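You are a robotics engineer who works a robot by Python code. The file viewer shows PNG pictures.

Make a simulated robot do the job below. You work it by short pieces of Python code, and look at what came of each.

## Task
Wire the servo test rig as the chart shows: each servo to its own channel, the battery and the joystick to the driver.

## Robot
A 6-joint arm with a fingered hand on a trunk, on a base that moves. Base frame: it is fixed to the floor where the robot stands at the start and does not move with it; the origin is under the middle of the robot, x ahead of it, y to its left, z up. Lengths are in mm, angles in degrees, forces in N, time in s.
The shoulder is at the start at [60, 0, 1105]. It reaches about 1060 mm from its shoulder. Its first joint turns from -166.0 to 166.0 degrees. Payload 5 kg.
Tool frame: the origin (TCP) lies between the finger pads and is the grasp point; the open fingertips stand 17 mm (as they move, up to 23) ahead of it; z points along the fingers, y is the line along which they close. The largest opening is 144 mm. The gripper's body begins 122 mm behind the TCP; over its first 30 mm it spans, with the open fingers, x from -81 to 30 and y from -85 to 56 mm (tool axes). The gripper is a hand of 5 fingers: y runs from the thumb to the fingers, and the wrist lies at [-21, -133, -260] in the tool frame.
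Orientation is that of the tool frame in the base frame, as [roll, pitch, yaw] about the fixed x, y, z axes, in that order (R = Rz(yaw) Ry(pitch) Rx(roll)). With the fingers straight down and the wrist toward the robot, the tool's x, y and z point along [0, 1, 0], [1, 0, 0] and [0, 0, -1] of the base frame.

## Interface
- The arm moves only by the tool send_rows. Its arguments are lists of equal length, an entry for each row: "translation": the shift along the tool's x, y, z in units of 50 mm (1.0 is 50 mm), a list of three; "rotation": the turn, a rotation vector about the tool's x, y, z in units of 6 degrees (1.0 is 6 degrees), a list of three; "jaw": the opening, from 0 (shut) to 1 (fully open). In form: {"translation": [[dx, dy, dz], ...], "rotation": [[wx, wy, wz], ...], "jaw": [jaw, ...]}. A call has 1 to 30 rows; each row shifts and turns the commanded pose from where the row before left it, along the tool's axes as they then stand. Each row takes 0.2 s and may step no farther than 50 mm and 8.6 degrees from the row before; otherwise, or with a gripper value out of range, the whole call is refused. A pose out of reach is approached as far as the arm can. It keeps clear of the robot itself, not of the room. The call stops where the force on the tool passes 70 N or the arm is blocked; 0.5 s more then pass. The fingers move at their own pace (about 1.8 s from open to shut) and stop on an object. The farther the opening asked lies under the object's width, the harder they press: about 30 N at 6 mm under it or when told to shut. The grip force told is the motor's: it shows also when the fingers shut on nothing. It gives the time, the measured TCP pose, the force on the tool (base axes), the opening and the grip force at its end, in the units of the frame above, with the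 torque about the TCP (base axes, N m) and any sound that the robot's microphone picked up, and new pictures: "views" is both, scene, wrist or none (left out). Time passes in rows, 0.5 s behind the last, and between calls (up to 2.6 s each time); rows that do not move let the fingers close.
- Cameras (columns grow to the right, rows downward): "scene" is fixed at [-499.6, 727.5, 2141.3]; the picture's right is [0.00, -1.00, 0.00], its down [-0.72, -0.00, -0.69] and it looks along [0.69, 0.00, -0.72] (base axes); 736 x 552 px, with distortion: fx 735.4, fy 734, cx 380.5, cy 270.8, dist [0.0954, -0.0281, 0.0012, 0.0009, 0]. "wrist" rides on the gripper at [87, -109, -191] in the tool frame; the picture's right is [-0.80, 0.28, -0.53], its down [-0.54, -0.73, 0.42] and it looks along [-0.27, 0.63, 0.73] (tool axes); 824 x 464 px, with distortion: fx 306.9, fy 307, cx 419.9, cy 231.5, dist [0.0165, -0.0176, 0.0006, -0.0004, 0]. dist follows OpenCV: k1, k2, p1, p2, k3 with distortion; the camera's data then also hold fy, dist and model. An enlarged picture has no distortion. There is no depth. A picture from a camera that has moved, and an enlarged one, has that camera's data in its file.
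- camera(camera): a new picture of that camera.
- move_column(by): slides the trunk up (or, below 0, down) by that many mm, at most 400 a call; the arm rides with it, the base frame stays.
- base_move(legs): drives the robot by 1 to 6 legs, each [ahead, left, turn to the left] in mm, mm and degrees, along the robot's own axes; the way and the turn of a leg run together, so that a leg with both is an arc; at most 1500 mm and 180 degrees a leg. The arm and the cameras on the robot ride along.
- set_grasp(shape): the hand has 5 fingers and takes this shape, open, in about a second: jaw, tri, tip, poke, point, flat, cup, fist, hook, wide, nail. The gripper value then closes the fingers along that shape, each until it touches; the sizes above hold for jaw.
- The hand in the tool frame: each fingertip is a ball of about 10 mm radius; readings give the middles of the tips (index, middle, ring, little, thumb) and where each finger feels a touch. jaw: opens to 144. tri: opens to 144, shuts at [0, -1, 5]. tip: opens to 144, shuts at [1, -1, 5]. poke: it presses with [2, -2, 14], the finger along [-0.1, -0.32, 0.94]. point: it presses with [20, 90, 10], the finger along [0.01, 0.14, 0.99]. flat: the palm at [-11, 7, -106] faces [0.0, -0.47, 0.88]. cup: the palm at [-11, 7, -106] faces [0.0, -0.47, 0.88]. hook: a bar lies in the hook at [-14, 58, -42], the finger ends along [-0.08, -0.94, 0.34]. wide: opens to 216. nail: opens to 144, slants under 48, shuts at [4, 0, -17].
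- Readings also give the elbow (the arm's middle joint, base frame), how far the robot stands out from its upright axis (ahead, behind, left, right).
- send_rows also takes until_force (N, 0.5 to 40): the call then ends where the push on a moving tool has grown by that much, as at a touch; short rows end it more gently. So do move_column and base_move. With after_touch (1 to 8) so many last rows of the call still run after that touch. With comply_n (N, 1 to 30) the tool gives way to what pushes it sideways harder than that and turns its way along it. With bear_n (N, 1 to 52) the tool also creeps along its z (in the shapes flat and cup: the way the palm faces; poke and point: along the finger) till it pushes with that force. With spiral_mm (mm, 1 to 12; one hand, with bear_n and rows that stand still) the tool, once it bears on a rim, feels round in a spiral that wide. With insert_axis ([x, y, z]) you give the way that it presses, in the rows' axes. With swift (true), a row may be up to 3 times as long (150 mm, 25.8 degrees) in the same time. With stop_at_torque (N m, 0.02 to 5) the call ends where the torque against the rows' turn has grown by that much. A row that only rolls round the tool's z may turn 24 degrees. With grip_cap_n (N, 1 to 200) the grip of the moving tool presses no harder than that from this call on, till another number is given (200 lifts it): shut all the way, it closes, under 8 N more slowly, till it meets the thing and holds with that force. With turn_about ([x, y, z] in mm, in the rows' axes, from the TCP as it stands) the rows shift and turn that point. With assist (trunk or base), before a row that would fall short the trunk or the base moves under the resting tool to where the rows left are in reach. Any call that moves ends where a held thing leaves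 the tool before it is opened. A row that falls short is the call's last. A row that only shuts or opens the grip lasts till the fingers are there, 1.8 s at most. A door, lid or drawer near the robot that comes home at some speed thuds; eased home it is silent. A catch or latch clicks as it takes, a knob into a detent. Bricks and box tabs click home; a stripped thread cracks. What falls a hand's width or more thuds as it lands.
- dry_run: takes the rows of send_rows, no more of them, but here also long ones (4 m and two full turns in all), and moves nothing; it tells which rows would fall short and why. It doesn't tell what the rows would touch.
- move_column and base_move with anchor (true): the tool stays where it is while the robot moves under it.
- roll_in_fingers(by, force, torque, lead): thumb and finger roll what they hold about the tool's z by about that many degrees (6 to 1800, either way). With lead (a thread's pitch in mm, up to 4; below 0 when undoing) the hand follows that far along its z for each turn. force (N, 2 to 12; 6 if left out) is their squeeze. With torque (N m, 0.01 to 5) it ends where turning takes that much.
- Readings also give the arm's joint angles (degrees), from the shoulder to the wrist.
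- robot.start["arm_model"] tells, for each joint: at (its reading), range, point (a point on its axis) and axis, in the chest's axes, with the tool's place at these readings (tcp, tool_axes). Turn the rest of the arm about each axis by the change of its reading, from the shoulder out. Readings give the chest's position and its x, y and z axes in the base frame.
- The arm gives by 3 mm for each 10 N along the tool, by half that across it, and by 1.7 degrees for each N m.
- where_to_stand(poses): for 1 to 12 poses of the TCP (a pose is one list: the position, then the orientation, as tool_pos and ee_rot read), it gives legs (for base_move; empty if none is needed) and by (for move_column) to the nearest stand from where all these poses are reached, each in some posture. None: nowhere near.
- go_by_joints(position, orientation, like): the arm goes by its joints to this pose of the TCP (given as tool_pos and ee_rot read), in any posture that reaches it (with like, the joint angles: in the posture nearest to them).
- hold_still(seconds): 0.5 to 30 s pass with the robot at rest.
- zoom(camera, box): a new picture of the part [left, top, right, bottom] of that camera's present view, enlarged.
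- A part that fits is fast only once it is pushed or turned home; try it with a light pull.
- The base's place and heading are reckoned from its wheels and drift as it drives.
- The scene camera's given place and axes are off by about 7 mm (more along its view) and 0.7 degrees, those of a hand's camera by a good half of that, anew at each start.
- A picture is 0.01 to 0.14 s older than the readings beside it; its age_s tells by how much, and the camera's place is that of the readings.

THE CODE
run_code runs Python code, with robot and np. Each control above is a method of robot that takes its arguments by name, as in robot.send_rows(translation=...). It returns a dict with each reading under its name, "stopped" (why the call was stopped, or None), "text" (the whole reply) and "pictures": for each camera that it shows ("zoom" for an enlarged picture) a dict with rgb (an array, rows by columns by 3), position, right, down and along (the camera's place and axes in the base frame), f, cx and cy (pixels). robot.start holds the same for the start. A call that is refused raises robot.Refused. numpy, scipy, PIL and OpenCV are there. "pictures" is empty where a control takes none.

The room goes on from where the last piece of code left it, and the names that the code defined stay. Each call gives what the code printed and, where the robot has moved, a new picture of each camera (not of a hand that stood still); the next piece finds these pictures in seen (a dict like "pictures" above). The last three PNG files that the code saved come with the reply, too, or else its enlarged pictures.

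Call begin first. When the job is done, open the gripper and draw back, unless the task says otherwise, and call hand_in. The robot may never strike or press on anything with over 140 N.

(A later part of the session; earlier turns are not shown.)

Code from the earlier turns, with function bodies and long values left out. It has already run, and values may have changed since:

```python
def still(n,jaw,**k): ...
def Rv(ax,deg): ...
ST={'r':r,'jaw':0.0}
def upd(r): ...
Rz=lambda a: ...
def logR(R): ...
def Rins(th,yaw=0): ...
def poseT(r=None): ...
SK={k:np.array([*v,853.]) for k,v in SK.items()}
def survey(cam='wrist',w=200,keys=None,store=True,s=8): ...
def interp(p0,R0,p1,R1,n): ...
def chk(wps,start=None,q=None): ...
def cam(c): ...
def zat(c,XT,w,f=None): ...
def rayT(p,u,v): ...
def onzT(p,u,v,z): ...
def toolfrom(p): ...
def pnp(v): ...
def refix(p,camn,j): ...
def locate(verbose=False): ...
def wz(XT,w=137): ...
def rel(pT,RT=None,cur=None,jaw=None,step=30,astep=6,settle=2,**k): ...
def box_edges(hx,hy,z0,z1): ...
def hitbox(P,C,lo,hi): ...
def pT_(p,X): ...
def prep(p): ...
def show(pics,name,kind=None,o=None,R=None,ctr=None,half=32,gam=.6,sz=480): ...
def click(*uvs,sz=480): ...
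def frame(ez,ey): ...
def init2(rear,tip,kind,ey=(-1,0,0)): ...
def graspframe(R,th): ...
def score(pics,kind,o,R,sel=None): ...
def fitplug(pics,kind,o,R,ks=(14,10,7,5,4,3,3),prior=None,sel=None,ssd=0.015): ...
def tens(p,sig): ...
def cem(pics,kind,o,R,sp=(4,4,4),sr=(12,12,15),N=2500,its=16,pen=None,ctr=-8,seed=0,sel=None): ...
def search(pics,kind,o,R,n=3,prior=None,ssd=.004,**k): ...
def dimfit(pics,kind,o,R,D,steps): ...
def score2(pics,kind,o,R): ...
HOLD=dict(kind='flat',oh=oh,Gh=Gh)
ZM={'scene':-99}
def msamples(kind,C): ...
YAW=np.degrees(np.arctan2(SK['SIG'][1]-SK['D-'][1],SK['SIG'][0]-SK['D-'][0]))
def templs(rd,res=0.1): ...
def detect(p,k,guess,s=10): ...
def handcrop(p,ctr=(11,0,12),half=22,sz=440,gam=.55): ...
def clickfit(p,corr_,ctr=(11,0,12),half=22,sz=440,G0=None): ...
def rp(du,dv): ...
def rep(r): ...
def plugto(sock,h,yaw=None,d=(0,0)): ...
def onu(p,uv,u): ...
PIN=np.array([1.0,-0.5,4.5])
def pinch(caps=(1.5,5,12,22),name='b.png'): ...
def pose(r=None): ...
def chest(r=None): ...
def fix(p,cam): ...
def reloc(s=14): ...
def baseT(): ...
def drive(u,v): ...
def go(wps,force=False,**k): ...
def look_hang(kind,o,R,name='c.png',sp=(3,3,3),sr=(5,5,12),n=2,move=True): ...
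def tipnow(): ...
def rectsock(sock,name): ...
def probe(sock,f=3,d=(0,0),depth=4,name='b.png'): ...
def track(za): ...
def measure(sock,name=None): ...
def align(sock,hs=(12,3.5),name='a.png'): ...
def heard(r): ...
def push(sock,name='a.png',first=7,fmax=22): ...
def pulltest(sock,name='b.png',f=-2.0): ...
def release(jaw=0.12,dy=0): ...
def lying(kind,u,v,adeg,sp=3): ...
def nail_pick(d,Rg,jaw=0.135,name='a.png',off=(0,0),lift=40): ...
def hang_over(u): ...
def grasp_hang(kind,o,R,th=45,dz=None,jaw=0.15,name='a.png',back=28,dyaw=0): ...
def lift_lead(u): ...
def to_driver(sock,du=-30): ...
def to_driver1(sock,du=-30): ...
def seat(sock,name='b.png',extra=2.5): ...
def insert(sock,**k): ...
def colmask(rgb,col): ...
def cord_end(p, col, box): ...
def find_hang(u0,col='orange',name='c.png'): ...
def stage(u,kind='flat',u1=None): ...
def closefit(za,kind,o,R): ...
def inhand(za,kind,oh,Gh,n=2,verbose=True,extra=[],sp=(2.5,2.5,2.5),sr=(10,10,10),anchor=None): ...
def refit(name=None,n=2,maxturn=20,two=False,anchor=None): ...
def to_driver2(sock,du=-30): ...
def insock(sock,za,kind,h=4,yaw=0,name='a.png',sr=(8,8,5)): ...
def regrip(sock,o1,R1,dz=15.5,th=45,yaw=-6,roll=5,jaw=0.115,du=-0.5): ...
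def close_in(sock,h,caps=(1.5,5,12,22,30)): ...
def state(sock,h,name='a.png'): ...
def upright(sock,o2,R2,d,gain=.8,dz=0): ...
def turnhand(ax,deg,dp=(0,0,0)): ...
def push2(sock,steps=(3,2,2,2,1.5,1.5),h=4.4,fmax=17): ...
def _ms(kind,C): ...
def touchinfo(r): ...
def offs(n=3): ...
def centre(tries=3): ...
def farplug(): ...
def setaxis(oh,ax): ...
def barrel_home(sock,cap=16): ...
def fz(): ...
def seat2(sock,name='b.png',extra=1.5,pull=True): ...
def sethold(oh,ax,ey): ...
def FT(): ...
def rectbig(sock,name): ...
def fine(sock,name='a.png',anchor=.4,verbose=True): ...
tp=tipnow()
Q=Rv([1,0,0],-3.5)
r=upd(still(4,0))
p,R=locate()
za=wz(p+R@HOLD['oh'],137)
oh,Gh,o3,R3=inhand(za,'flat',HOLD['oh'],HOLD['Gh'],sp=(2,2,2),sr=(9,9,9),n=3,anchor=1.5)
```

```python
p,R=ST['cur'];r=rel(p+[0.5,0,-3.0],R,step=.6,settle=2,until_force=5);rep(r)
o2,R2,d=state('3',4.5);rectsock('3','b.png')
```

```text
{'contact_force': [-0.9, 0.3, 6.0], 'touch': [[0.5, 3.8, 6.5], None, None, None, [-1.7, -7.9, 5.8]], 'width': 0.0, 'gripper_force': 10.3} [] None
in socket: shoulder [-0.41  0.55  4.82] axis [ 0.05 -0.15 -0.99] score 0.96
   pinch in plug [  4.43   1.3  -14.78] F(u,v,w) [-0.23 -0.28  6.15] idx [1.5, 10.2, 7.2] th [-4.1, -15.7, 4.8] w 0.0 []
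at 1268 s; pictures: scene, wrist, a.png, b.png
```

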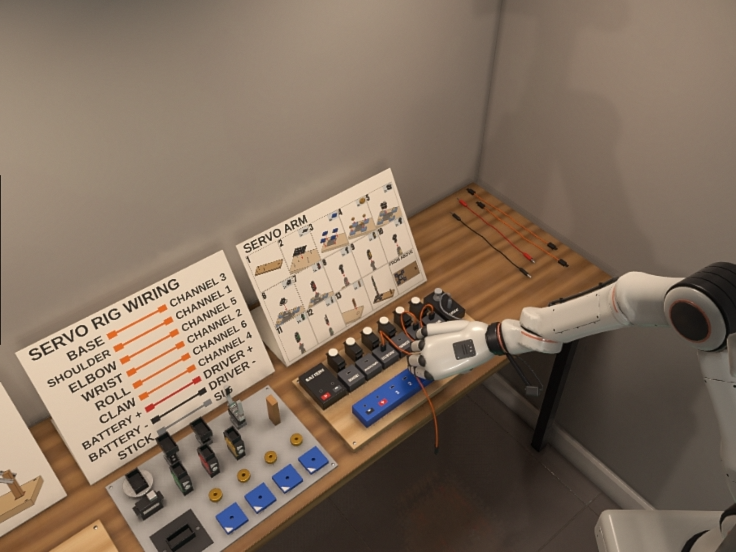

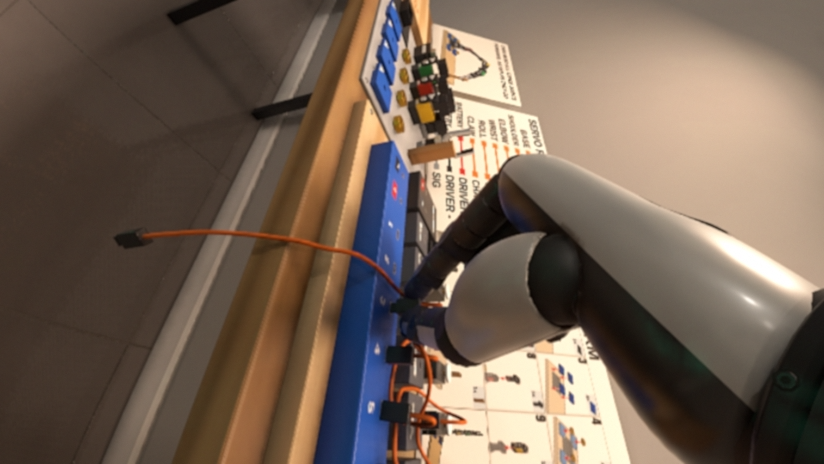

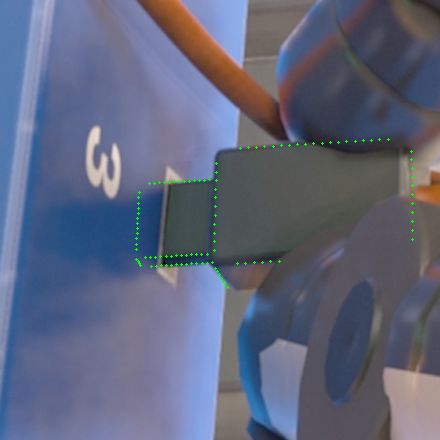

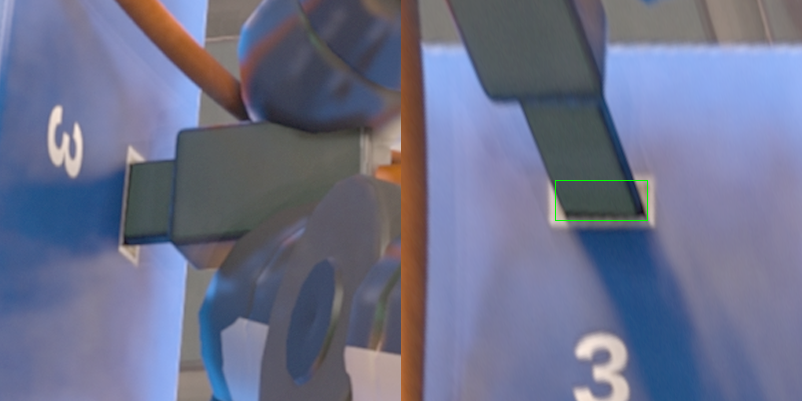

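```python
r=upd(still(2,0,grip_cap_n=16));touchinfo(r)
ok=push2('3',steps=(2.5,2,2,1.5,1.5),h=4.5,fmax=14) ;print(ok);rectsock('3','b.png')
```

```text
w 0.0 F 16.1 idx [ 1.5 10.2  7.2] th [ -3.6 -14.8   3.8] contact-tip (plug axes) [ 0.44 -6.39  0.18] [-2.23  7.09  0.83]
in socket: shoulder [-0.78  0.36  3.98] axis [ 0.16 -0.13 -0.98] score 0.96
   pinch in plug [  3.48   0.03 -14.64] F(u,v,w) [-2.41 -0.09  8.5 ] idx [3.6, 11.0, 7.0] th [-5.7, -12.5, 3.3] w 0.0 []
False
at 1270 s; pictures: scene, wrist, a.png, b.png
```

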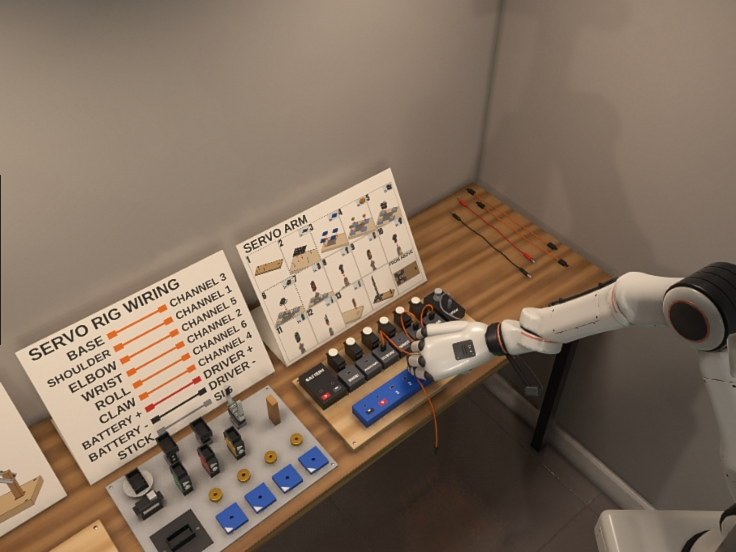

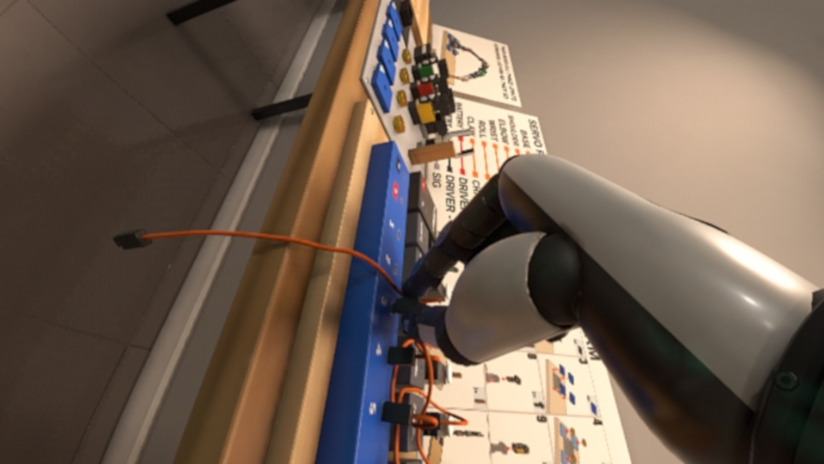

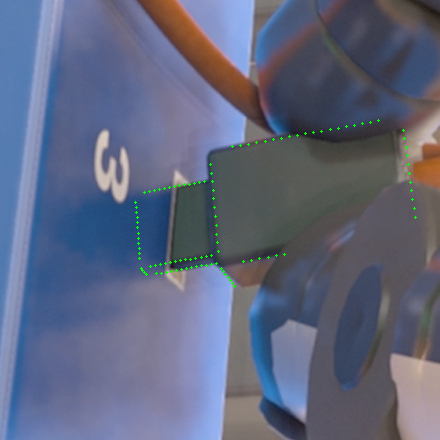

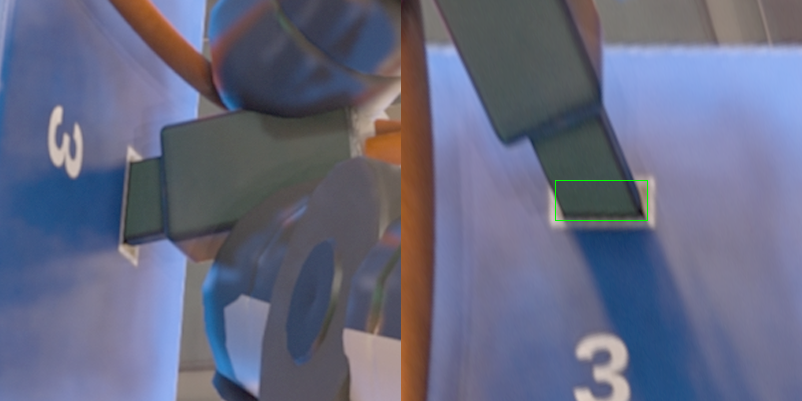

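```python
p,R=ST['cur'];r=rel(p+[0,0,2.5],R,step=1,settle=1);r=upd(still(3,0,grip_cap_n=8));touchinfo(r);print(FT())
o2,R2,d=state('3',4)
```

```text
w 0.0 F 8.6 idx [ 0.7 10.8  6.9] th [ -3.7 -15.    4. ] contact-tip (plug axes) [ 1.   -5.57  0.87] [-0.28  8.   -0.2 ]
[-1.78 -0.62  4.39]
in socket: shoulder [-0.26  0.34  4.19] axis [ 0.06 -0.1  -0.99] score 0.95
   pinch in plug [  3.16   1.27 -14.19] F(u,v,w) [-1.78 -0.62  4.39] idx [0.7, 10.8, 6.9] th [-3.7, -15.0, 4.0] w 0.0 []
at 1272 s; pictures: scene, wrist, a.png
```

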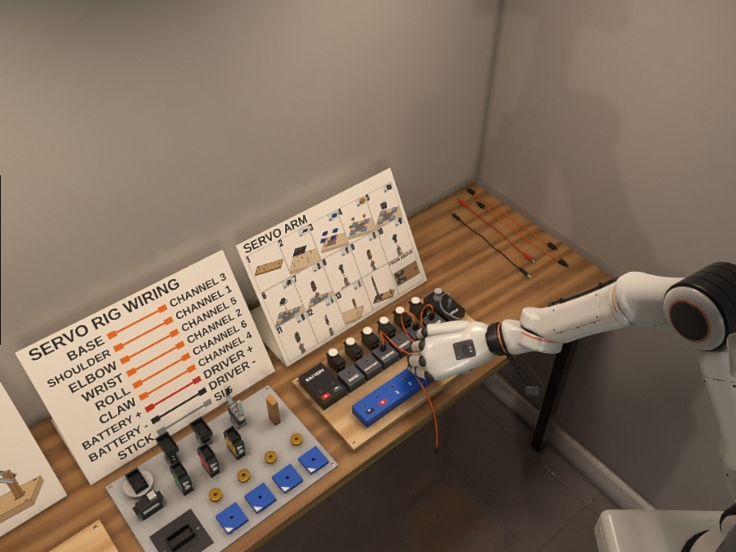

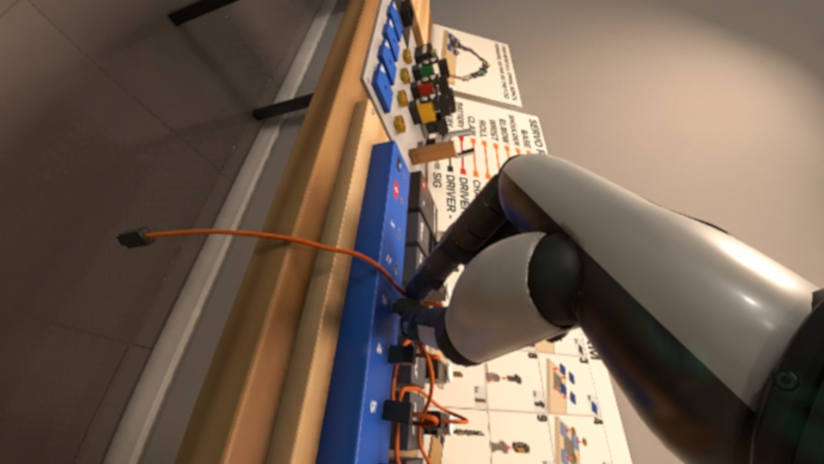

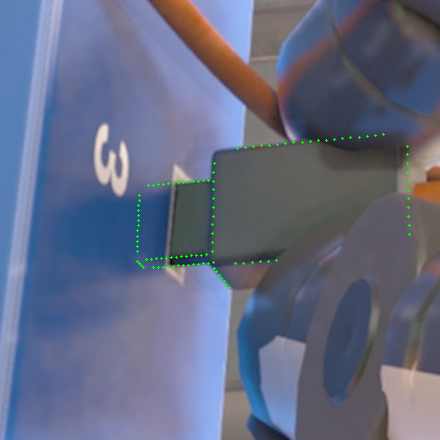

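```python
p,R=ST['cur'];rel(p+[-1,0,1.8],R,step=1,settle=1);p,R=ST['cur'];r=rel(p,R,jaw=0.115,settle=4);rep(r)
o1,R1,d=state('3',4,'b.png')
def regrip_local(sock,o1,R1,dz=15.5,th=45,yaw=-4,roll=-4,du=0):
    Rg=Rz(YAW+HOLD['yaw']+yaw)@Rv([0,1,0],-roll)@Rins(th);t=o1-dz*R1[:,2]-Rg@PIN+[du,0,0]
    r=rel(t,Rg,step=1.5,astep=2,settle=3,until_force=3);rep(r)
    p,R=locate();e=t-p;print('left over',e)
    if np.linalg.norm(e)>.7 and not r['stopped']: rel(t,Rg,step=1,settle=3,until_force=3)
    return state(sock,o1[2]-SK[sock][2])
Rv_=frame((R1[:,2]+[0,0,-1])/np.linalg.norm(R1[:,2]+[0,0,-1]),[-1,0,0])
o2,R2,d=regrip_local('3',SK['3']+[0,0,4.2],Rv_)
```

```text
{'contact_force': [-0.4, 0.0, -0.4], 'touch': None, 'width': 17.4, 'gripper_force': 0.0} [] None
in socket: shoulder [-0.6   0.02  4.08] axis [ 0.11  0.01 -0.99] score 0.96
   pinch in plug [  1.37   0.41 -14.77] F(u,v,w) [-0.2  -0.24  0.55] idx [1.9, 20.0, 6.1] th [-0.6, -20.0, 3.0] w 17.4 []
{'contact_force': [-0.5, 1.2, -0.3], 'touch': None, 'width': 17.9, 'gripper_force': 0.0} [] None
left over [ 0.36 -0.04 -0.56]
in socket: shoulder [-0.4  -0.26  4.85] axis [ 0.08  0.08 -0.99] score 1.00
   pinch in plug [ -1.39  -0.46 -15.34] F(u,v,w) [-0.29  0.02  0.26] idx [1.9, 20.0, 6.1] th [-0.6, -20.0, 3.0] w 17.9 []
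at 1277 s; pictures: scene, wrist, b.png, a.png
```

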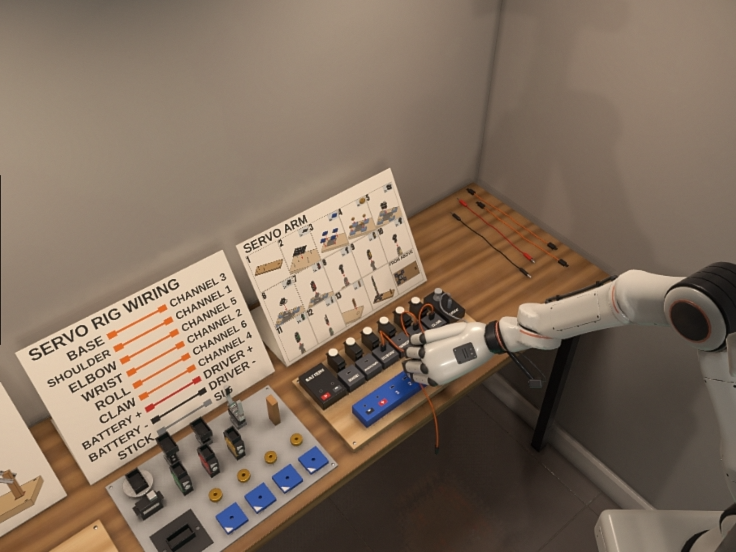

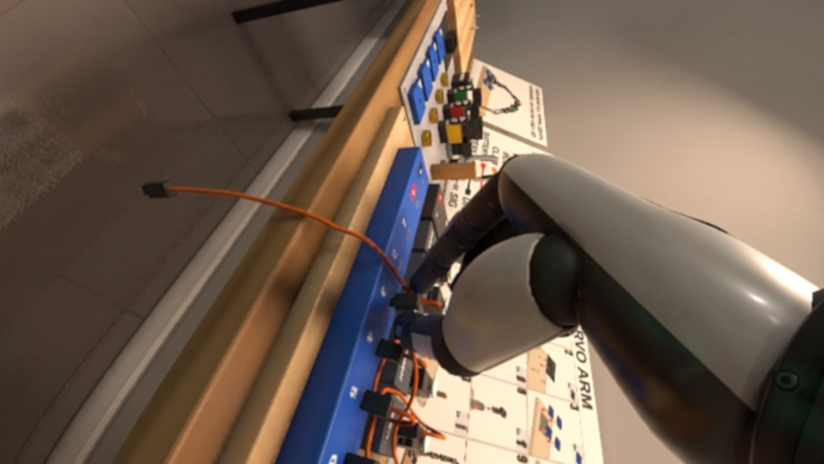

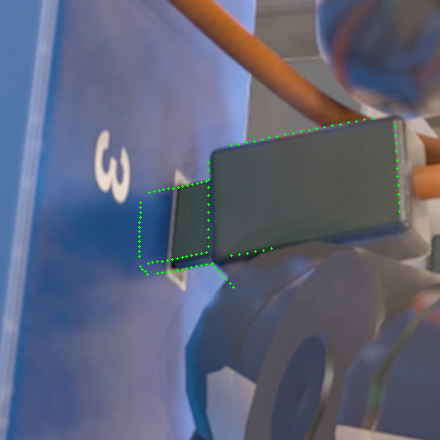

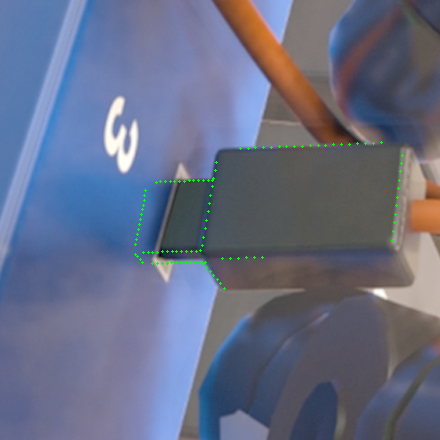

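```python
p,R=ST['cur'];rel(p+[0,-1.2,0],R,step=1,settle=1)
ST['jaw']=0
for cap in (1.5,5,12): r=upd(still(2,0,grip_cap_n=cap));touchinfo(r)
o2,R2,d=state('3',4.5,'b.png');r=upright('3',o2,R2,d,gain=.9,dz=-1);print(FT())
r=upd(still(3,0,grip_cap_n=30));touchinfo(r);o2,R2,d=state('3',4.3)
```

```text
w 1.1 F 1.8 idx [ 0.6 14.7  6.9] th [ -0.9 -15.8   4.7] contact-tip (plug axes) [ 1.55 -7.16  0.77] [-1.42 10.33 -0.  ]
w 1.2 F 5.1 idx [ 1.4 14.1  7. ] th [ -0.1 -14.2   4.9] contact-tip (plug axes) [ 1.81 -7.15 -0.69] [-1.69  7.45 -0.77]
w 0.0 F 12.1 idx [ 1.4 14.1  7. ] th [ -0.8 -13.6   5.3] contact-tip (plug axes) [ 1.96 -7.43  0.19] [-0.84  8.57 -0.79]
in socket: shoulder [-1.    0.47  4.07] axis [ 0.17 -0.17 -0.97] score 0.96
   pinch in plug [  4.34  -1.71 -15.7 ] F(u,v,w) [ 0.75 -0.14  0.78] idx [1.4, 14.1, 7.0] th [-0.8, -13.6, 5.3] w 0.0 []
[-2.58  1.15  2.67]
w 0.0 F 30.0 idx [ 0.6 14.3  7. ] th [ -1.  -12.3   5. ] contact-tip (plug axes) [ 2.32 -6.7   0.68] [-0.97  8.48 -1.07]
in socket: shoulder [-0.81  0.3   3.63] axis [ 0.1  -0.14 -0.99] score 0.92
   pinch in plug [  6.03  -2.48 -14.93] F(u,v,w) [-2.36  1.43  2.2 ] idx [0.6, 14.3, 7.0] th [-1.0, -12.3, 5.0] w 0.0 []
at 1283 s; pictures: scene, wrist, b.png, a.png
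```

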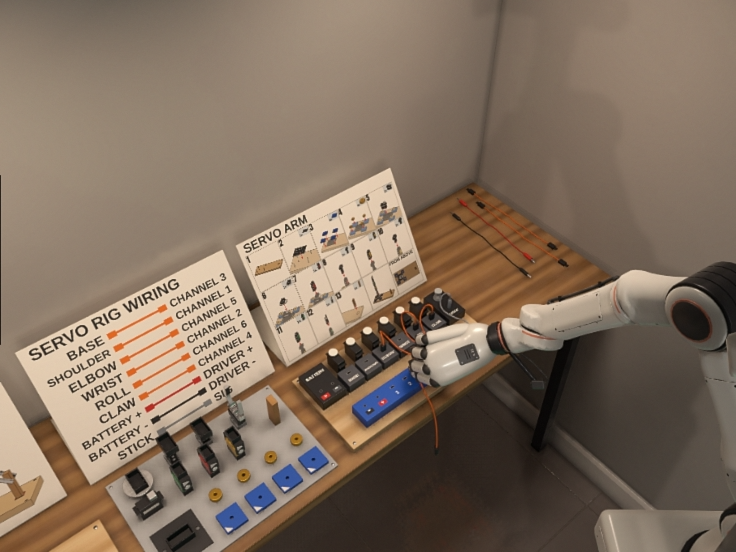

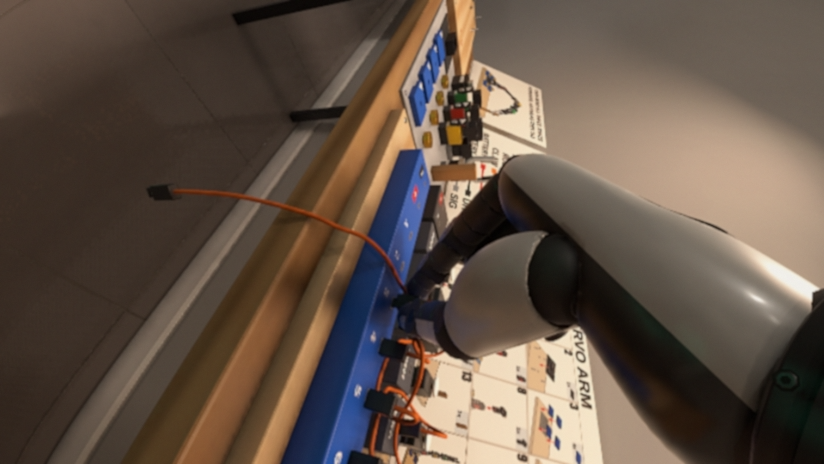

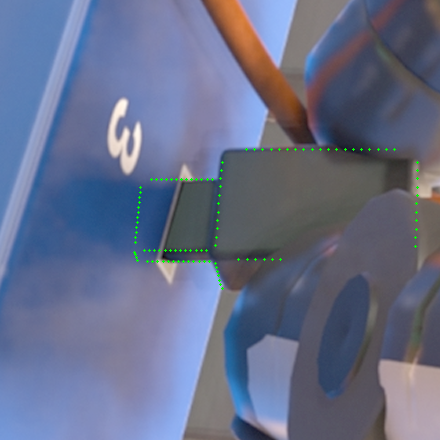

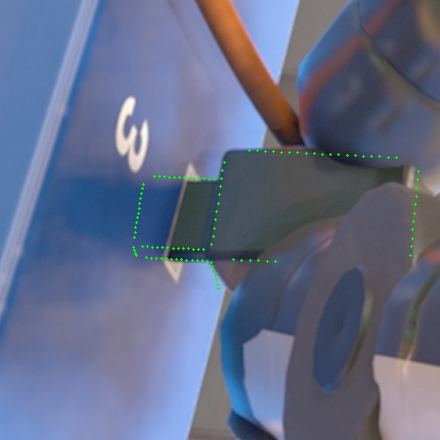

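```python
def nullside(n=2,k=.6):
    for i in range(n):
        F=FT()
        if np.hypot(F[0],F[1])<.8: break
        p,R=ST['cur'];rel(p+np.r_[np.clip(k*F[:2],-1.5,1.5),0],R,step=.8,settle=3);print('null',FT())
nullside()
ok=push2('3',steps=(3,2,2,2,1.5,1.5),h=3.8,fmax=15);print(ok);rectsock('3','b.png')
```

```text
null [-2.35  1.5   1.98]
null [ 1.46 -0.07  1.66]
in socket: shoulder [-1.    0.29  4.04] axis [ 0.15 -0.13 -0.98] score 0.93
   pinch in plug [  4.55  -1.48 -14.14] F(u,v,w) [-0.04 -1.    6.6 ] idx [0.6, 14.3, 7.0] th [-1.6, -12.2, 5.0] w 0.0 []
in socket: shoulder [-1.04  0.29  4.03] axis [ 0.14 -0.13 -0.98] score 0.93
   pinch in plug [  4.08  -1.17 -13.7 ] F(u,v,w) [-0.62 -2.33  7.1 ] idx [0.6, 14.3, 7.0] th [-3.4, -11.7, 4.8] w 0.0 []
in socket: shoulder [-1.13  0.61  2.52] axis [ 0.22 -0.32 -0.92] score 0.92
   pinch in plug [  7.27  -1.98 -12.81] F(u,v,w) [ 0.35 -2.1  10.2 ] idx [0.6, 14.3, 7.0] th [-2.5, -11.6, 4.5] w 0.0 []
in socket: shoulder [-1.   -0.15  4.36] axis [ 0.09 -0.01 -1.  ] score 0.94
   pinch in plug [  1.8    0.26 -11.57] F(u,v,w) [ 1.28 -2.86 12.3 ] idx [0.6, 14.3, 7.0] th [-4.7, -11.0, 4.4] w 0.0 []
False
at 1290 s; pictures: scene, wrist, a.png, b.png
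```

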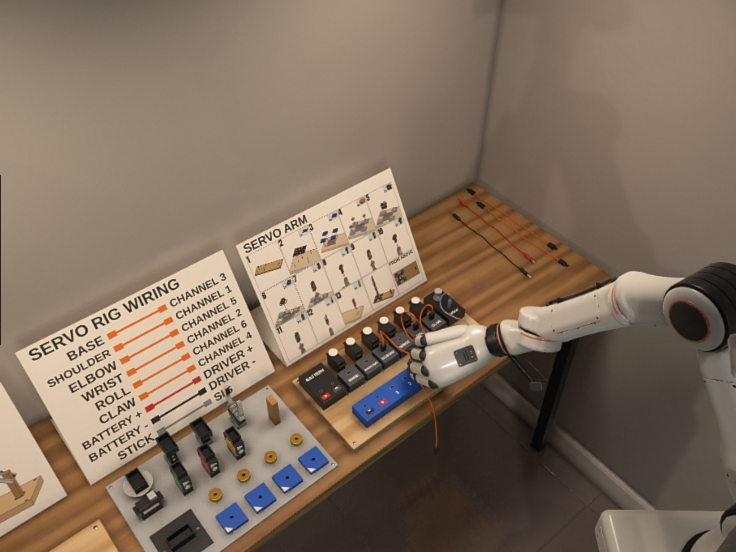

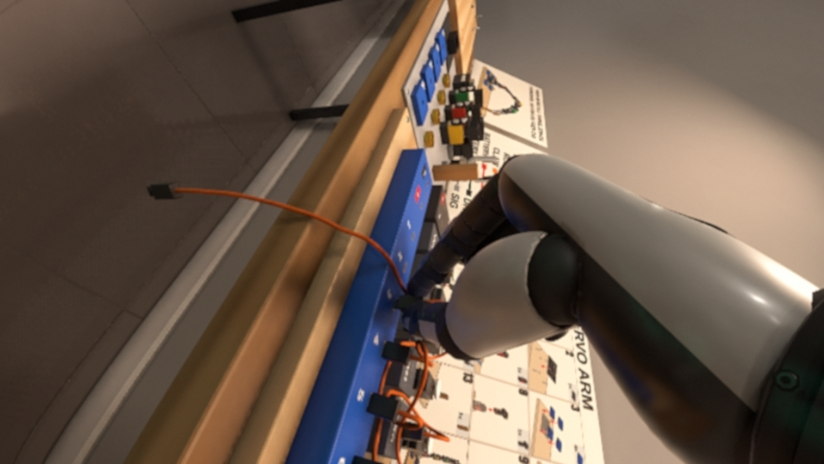

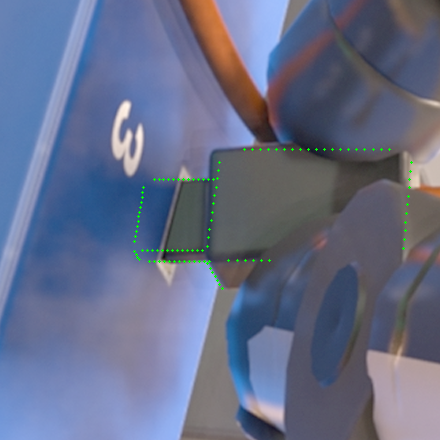

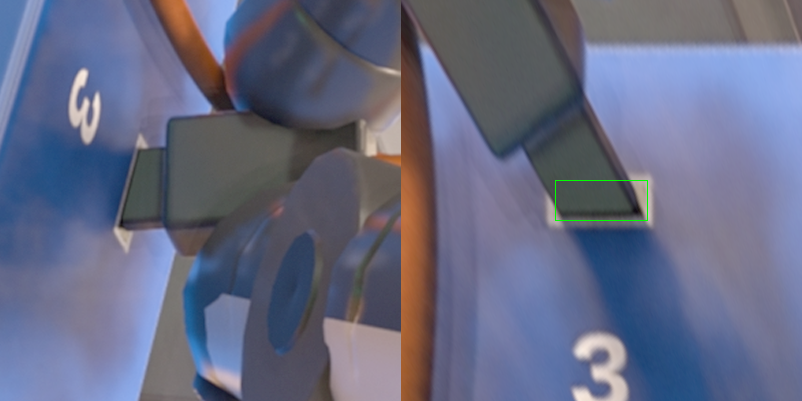

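```python
p,R=ST['cur'];r=rel(p+[0,-.7,5.5],R,step=1,settle=2);print(FT())
r=upd(still(2,0,grip_cap_n=8));p,R=ST['cur'];r=rel(p,R,jaw=0.115,settle=4);rep(r)
o2,R2,d=regrip_local('3',SK['3']+[-.4,0,4.2],frame([0.06,0,-1],[-1,0,0]),dz=16,yaw=-3,roll=-5)
rectsock('3','b.png');show([zat('scene',SK['3']+[0,0,15],50)],'c.png',ctr=SK['3']+[0,0,15],half=40,sz=500)
```

```text
[-0.38 -0.85  3.11]
{'contact_force': [0.3, 0.7, 0.2], 'touch': None, 'width': 16.0, 'gripper_force': 0.1} [] None
{'contact_force': [-1.0, -0.5, 0.5], 'touch': [None, None, None, None, [-2.5, -31.8, 2.1]], 'width': 15.9, 'gripper_force': 0.1} [] None
left over [-0.92  0.63  6.54]
in socket: shoulder [-0.47 -0.2   3.83] axis [ 0.12  0.04 -0.99] score 0.99
   pinch in plug [ -1.15  -1.43 -17.06] F(u,v,w) [ 0.05 -0.43 -0.31] idx [0.9, 18.2, 6.2] th [-0.2, -20.3, 3.9] w 16.3 []
at 1299 s; pictures: scene, wrist, a.png, b.png, c.png
```

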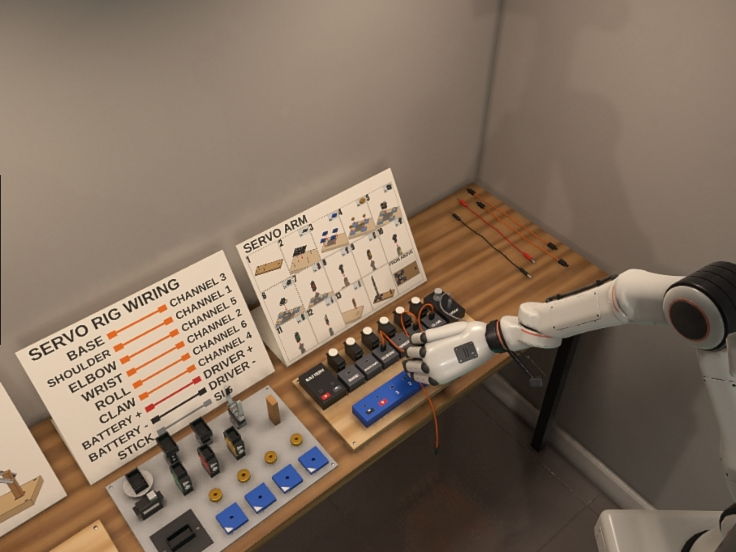

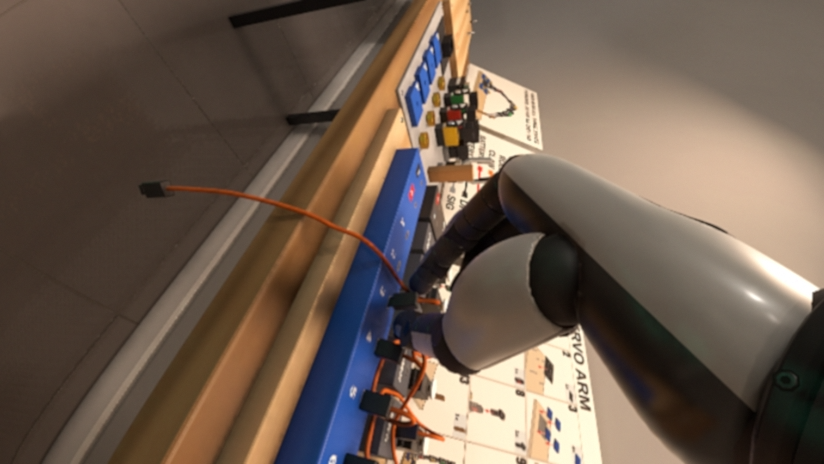

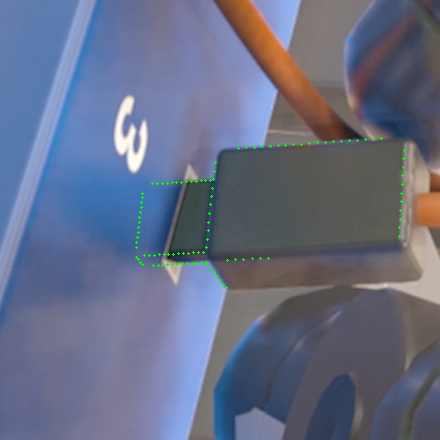

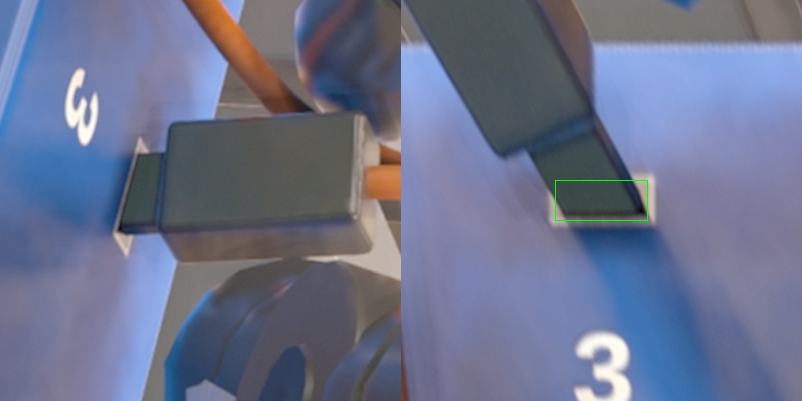

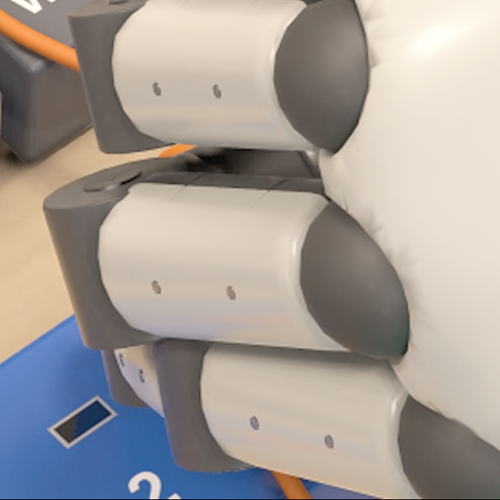

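```python
def lean(sock,h,name='a.png'):
    c=ST.get('cur');p,R=locate();za=wz(SK[sock]+[0,0,8],110);ZM['held']=True;kind=HOLD['kind']
    R0=Rz(YAW+HOLD['yaw'])@frame([0,0,-1],[-1,0,0]);res=[]
    def pr(oo,Rr):
        t=(SK[sock][2]-oo[2])/Rr[2,2];x=oo+t*Rr[:,2]-SK[sock]
        return np.r_[x[:2]/.4,np.degrees(logR(R0.T@Rr))/[15,1.2,2]]
    for a in (-8,0,8):
      for hh in (h-1,h+.7):
        Ri=R0@Rv([1,0,0],a);oi=SK[sock]-hh*Ri[:,2]
        sel=lambda P:P[:,2]<max(.5,h-2)
        o1,R1=fitplug([za],kind,oi,Ri,ks=(8,6,4,3,2,2),prior=pr,sel=sel,ssd=.003);res.append((score([za],kind,o1,R1*ST['S'],sel),o1,R1))
    s,o1,R1=max(res,key=lambda x:x[0]);d=R1.T@(p+R@PIN-o1);r=ST['r']
    print('lean %.1f (tip to the right +)'%np.degrees(R1[0,2]),'h %.1f'%(o1[2]-SK[sock][2]),'s %.2f'%s,'pinch',d,'F',FT(),'idx',r['fingertips'][0],'th',r['fingertips'][4],heard(r))
    if name: show([za],name,kind,o1,R1,ctr=SK[sock]+[0,0,10],half=22,sz=440)
    ZM['held']=False
    if c: ST['cur']=c
    return np.degrees(R1[0,2]),o1[2]-SK[sock][2],d
p,R=ST['cur'];rel(p+[0,-.8,-1],R,step=1,settle=1)
ST['jaw']=0
for cap in (1.5,5,12,30): r=upd(still(2,0,grip_cap_n=cap));touchinfo(r)
a,h,d=lean('3',4)
for i in range(3):
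    if a<.5: break
    p,R=ST['cur'];rel(p+[float(np.clip(a*.35+.3,0,2.5)),0,-.5],R,step=.7,settle=3);a,h,d=lean('3',h)
rectsock('3','b.png')
```

```text
w 4.6 F 1.0 idx [ 1.9 14.7  6. ] th [  0.1 -15.9   4. ] contact-tip (plug axes) [ 0.29 -9.71  0.54] [-1.7   9.81 -1.41]
w 5.9 F 4.7 idx [ 1.7 13.7  5.7] th [  0.1 -15.9   4. ] contact-tip (plug axes) [ 0.68 -7.78  1.18] [-1.46  9.12 -0.58]
w 4.9 F 12.1 idx [ 1.8 11.9  5.9] th [  0.1 -15.2   3.8] contact-tip (plug axes) [ 0.65 -6.6   1.26] [-1.42  8.55 -0.81]
w 3.5 F 30.7 idx [ 3.2 11.8  5.8] th [  0.  -14.6   3.5] contact-tip (plug axes) [ 0.96 -6.07  0.99] [-1.84  8.57  0.05]
lean 0.2 (tip to the right +) h 4.3 s 0.90 pinch [  0.26   0.78 -15.6 ] F [-0.64 -0.33  0.86] idx [3.2, 11.8, 5.8] th [0.0, -14.6, 3.5] []
at 1303 s; pictures: scene, wrist, a.png, b.png
```

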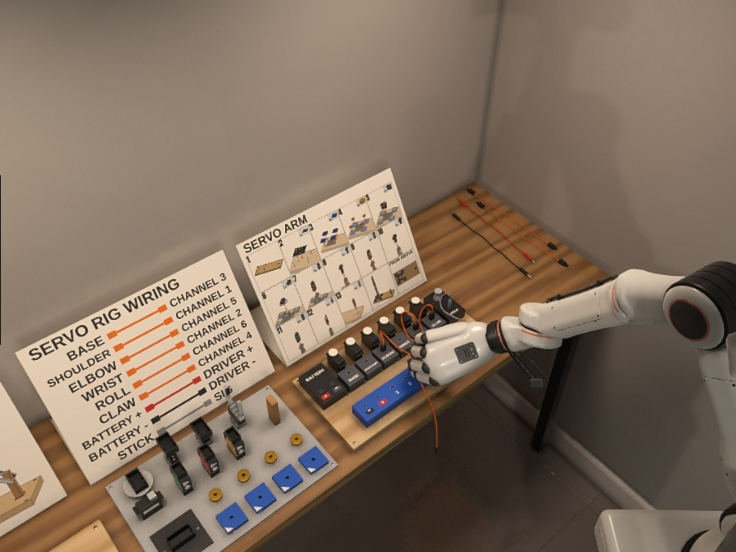

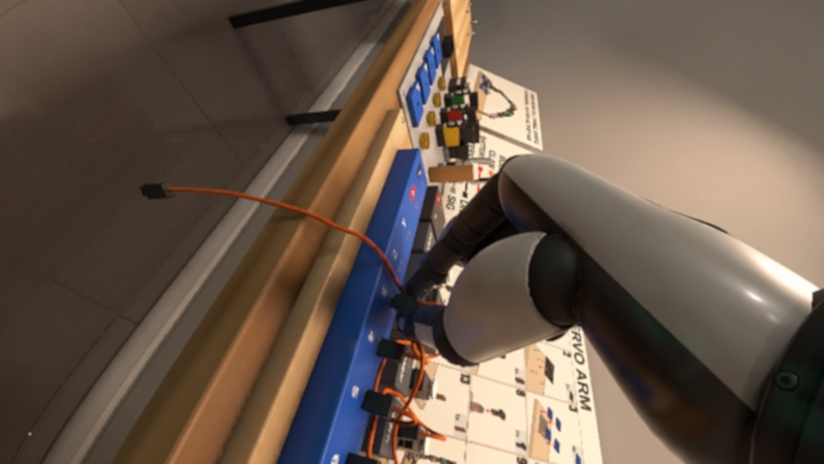

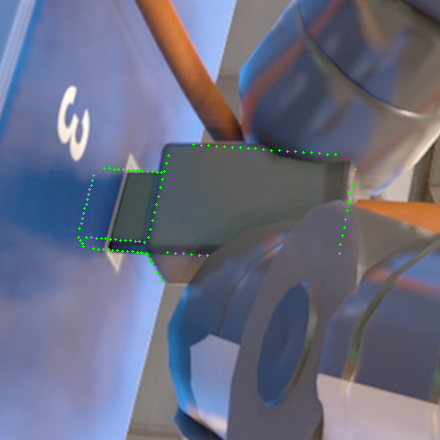

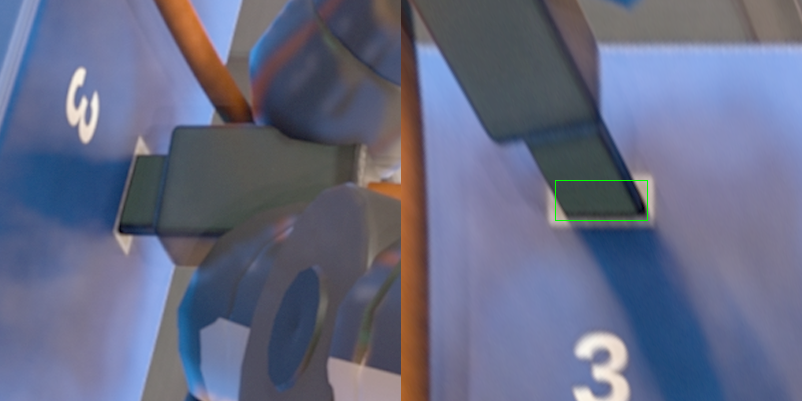

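```python
p,R=ST['cur'];rel(p+[1.2,0,-.5],R,step=.7,settle=1)
for dd in (3,2,2,1.5,1.5):
    p,R=ST['cur'];F=FT();du=float(np.clip(.2*dd+.15*a,-.5,1.2))
    r=rel(p+[du,float(np.clip(F[1]*.2,-.4,.4)),-dd],R,step=.7,settle=0,until_force=10);hd=heard(r)
    if not ST.get('cur'): ST['cur']=poseT()
    a,h,d=lean('3',h)
    if hd or r['contact_force'][2]>15 or r['fingertips'][4][0]<-4.5: break
rectsock('3','b.png')
```

```text
lean -0.5 (tip to the right +) h 4.3 s 0.91 pinch [  0.13   0.47 -14.91] F [-3.69 -0.08  6.  ] idx [2.4, 11.9, 6.6] th [-0.4, -12.9, 3.9] []
lean -1.9 (tip to the right +) h 4.3 s 0.92 pinch [ -0.49   1.05 -13.98] F [-4.42 -1.29 10.7 ] idx [2.2, 13.2, 6.0] th [-0.4, -12.9, 3.9] []
lean -1.6 (tip to the right +) h 1.2 s 0.88 pinch [ -0.18   1.02 -14.35] F [-3.59  0.36  7.8 ] idx [2.2, 13.2, 6.0] th [-0.4, -12.9, 3.9] ['heard: snap']
at 1307 s; pictures: scene, wrist, a.png, b.png
```

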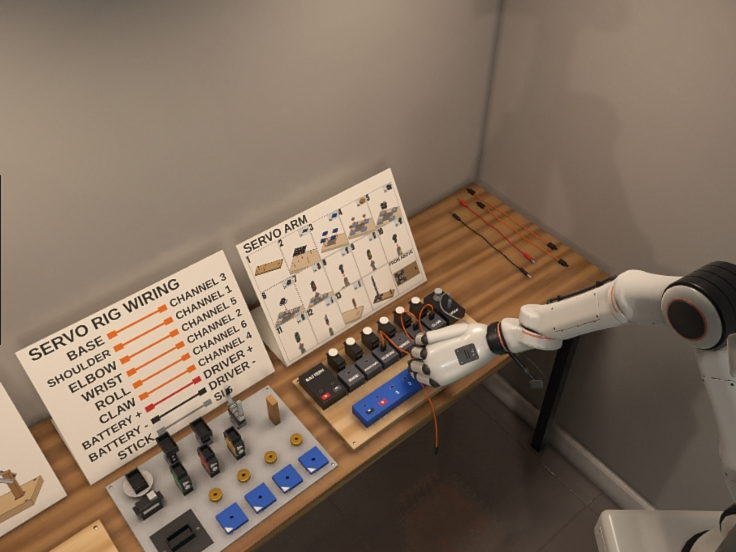

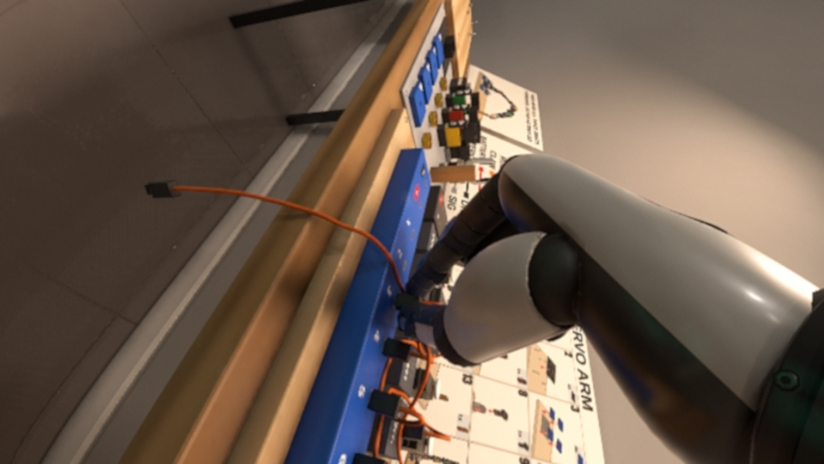

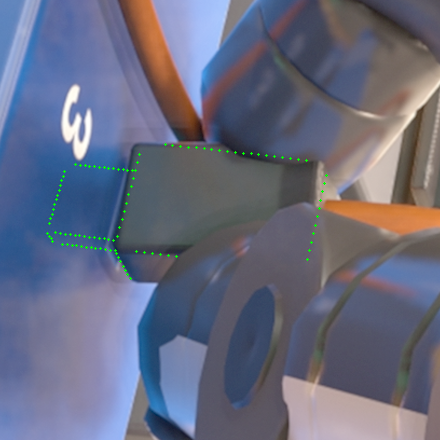

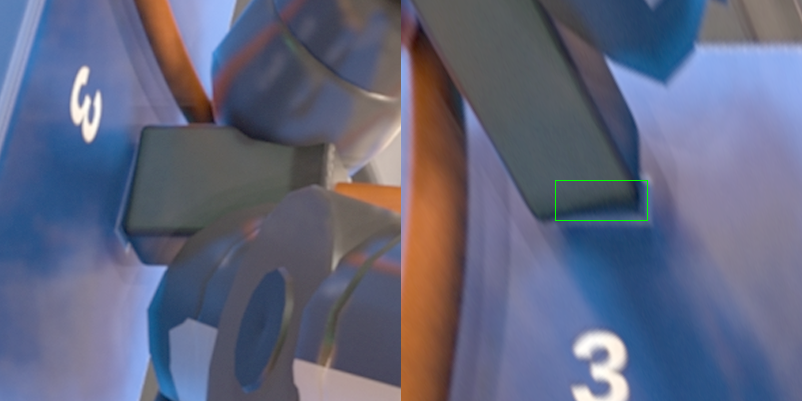

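```python
p,R=ST['cur'];r=rel(p+[0,0,-2.2],R,step=.7,settle=3);a,h,d=lean('3',1)
seat2('3',extra=.3);a,h,d=lean('3',.5)
release(jaw=0.11,dy=2.5)
upd(robot.hold_still(seconds=0.5));locate()
za=wz(SK['4']+[0,0,8],180);show([za],'c.png',ctr=SK['4']+[0,0,8],half=60,sz=700)
```

```text
lean -2.6 (tip to the right +) h 0.3 s 0.92 pinch [  0.03   0.8  -14.47] F [-3.52 -0.37  9.09] idx [2.2, 13.2, 6.0] th [-0.4, -12.9, 3.9] []
seat [-2.33, 2.46, 10.51]
pull [-0.22, 3.24, 0.47] []
back down [-2.15, 2.96, 2.16] []
lean -5.3 (tip to the right +) h 0.2 s 0.91 pinch [  0.     0.88 -15.56] F [-3.65  0.22  2.16] idx [3.2, 12.2, 6.1] th [-0.4, -13.8, 4.5] []
{'contact_force': [-0.2, -0.5, 0.0], 'touch': None, 'width': 16.5, 'gripper_force': 0.1} [] None
at 1330 s; pictures: scene, wrist, b.png, a.png, c.png
```

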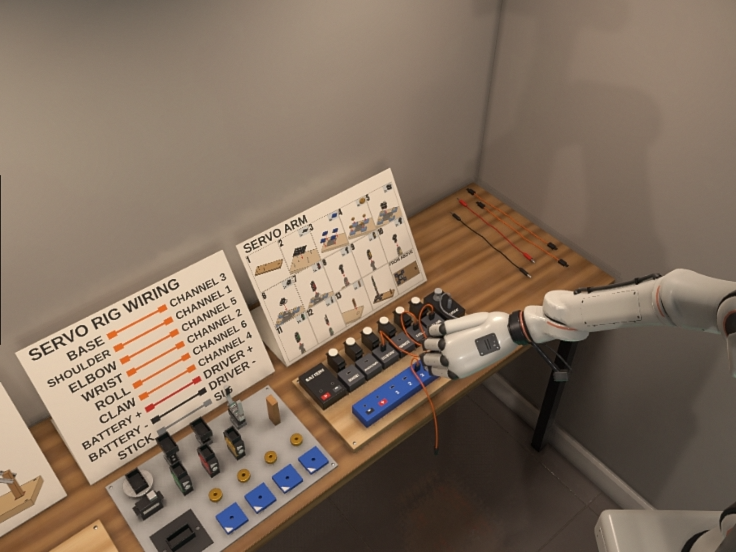

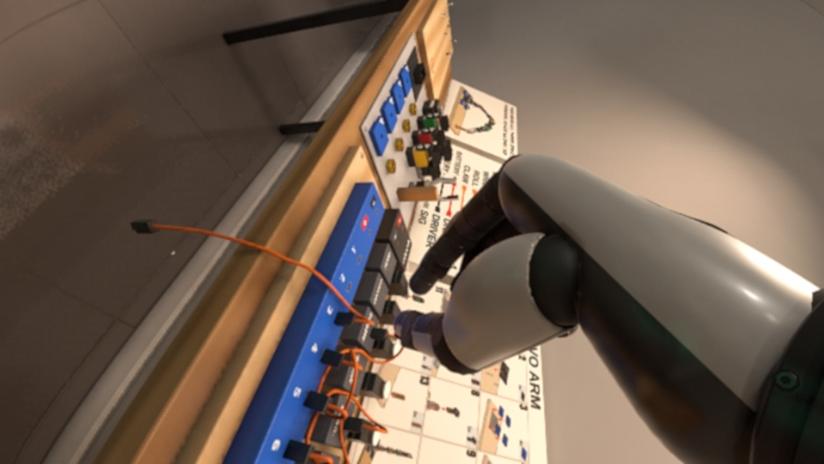

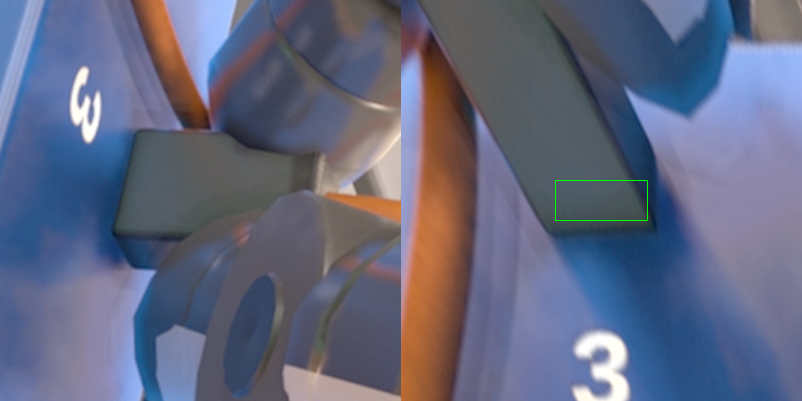

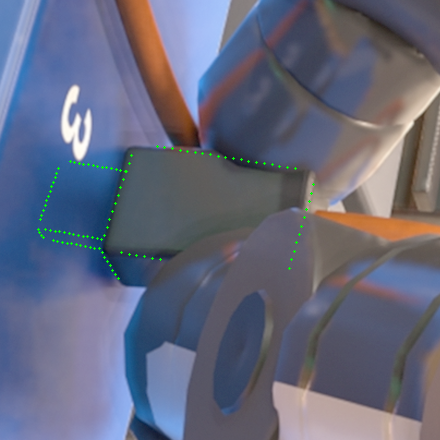

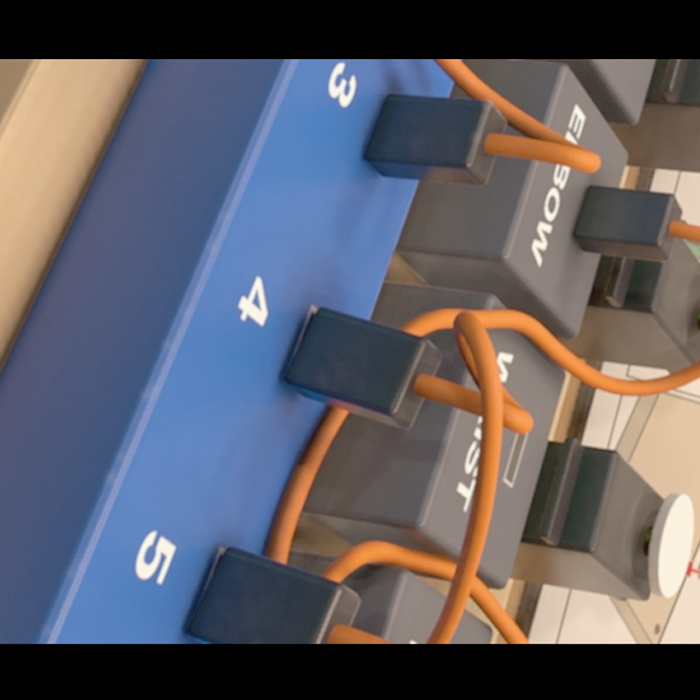

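```python
go([([-205,650,960],Rins(35))],step=15,astep=4,settle=0)
kind,o,R,s=find_hang(-232)
```

```text
cord end [-225.04  661.06  712.48] [0.71, 0.71]
hang thin [-225.38  660.29  692.64] score 0.83 axis [-0.01 -0.01 -1.  ] yaw -26.7
at 1337 s; pictures: scene, wrist, c.png
```

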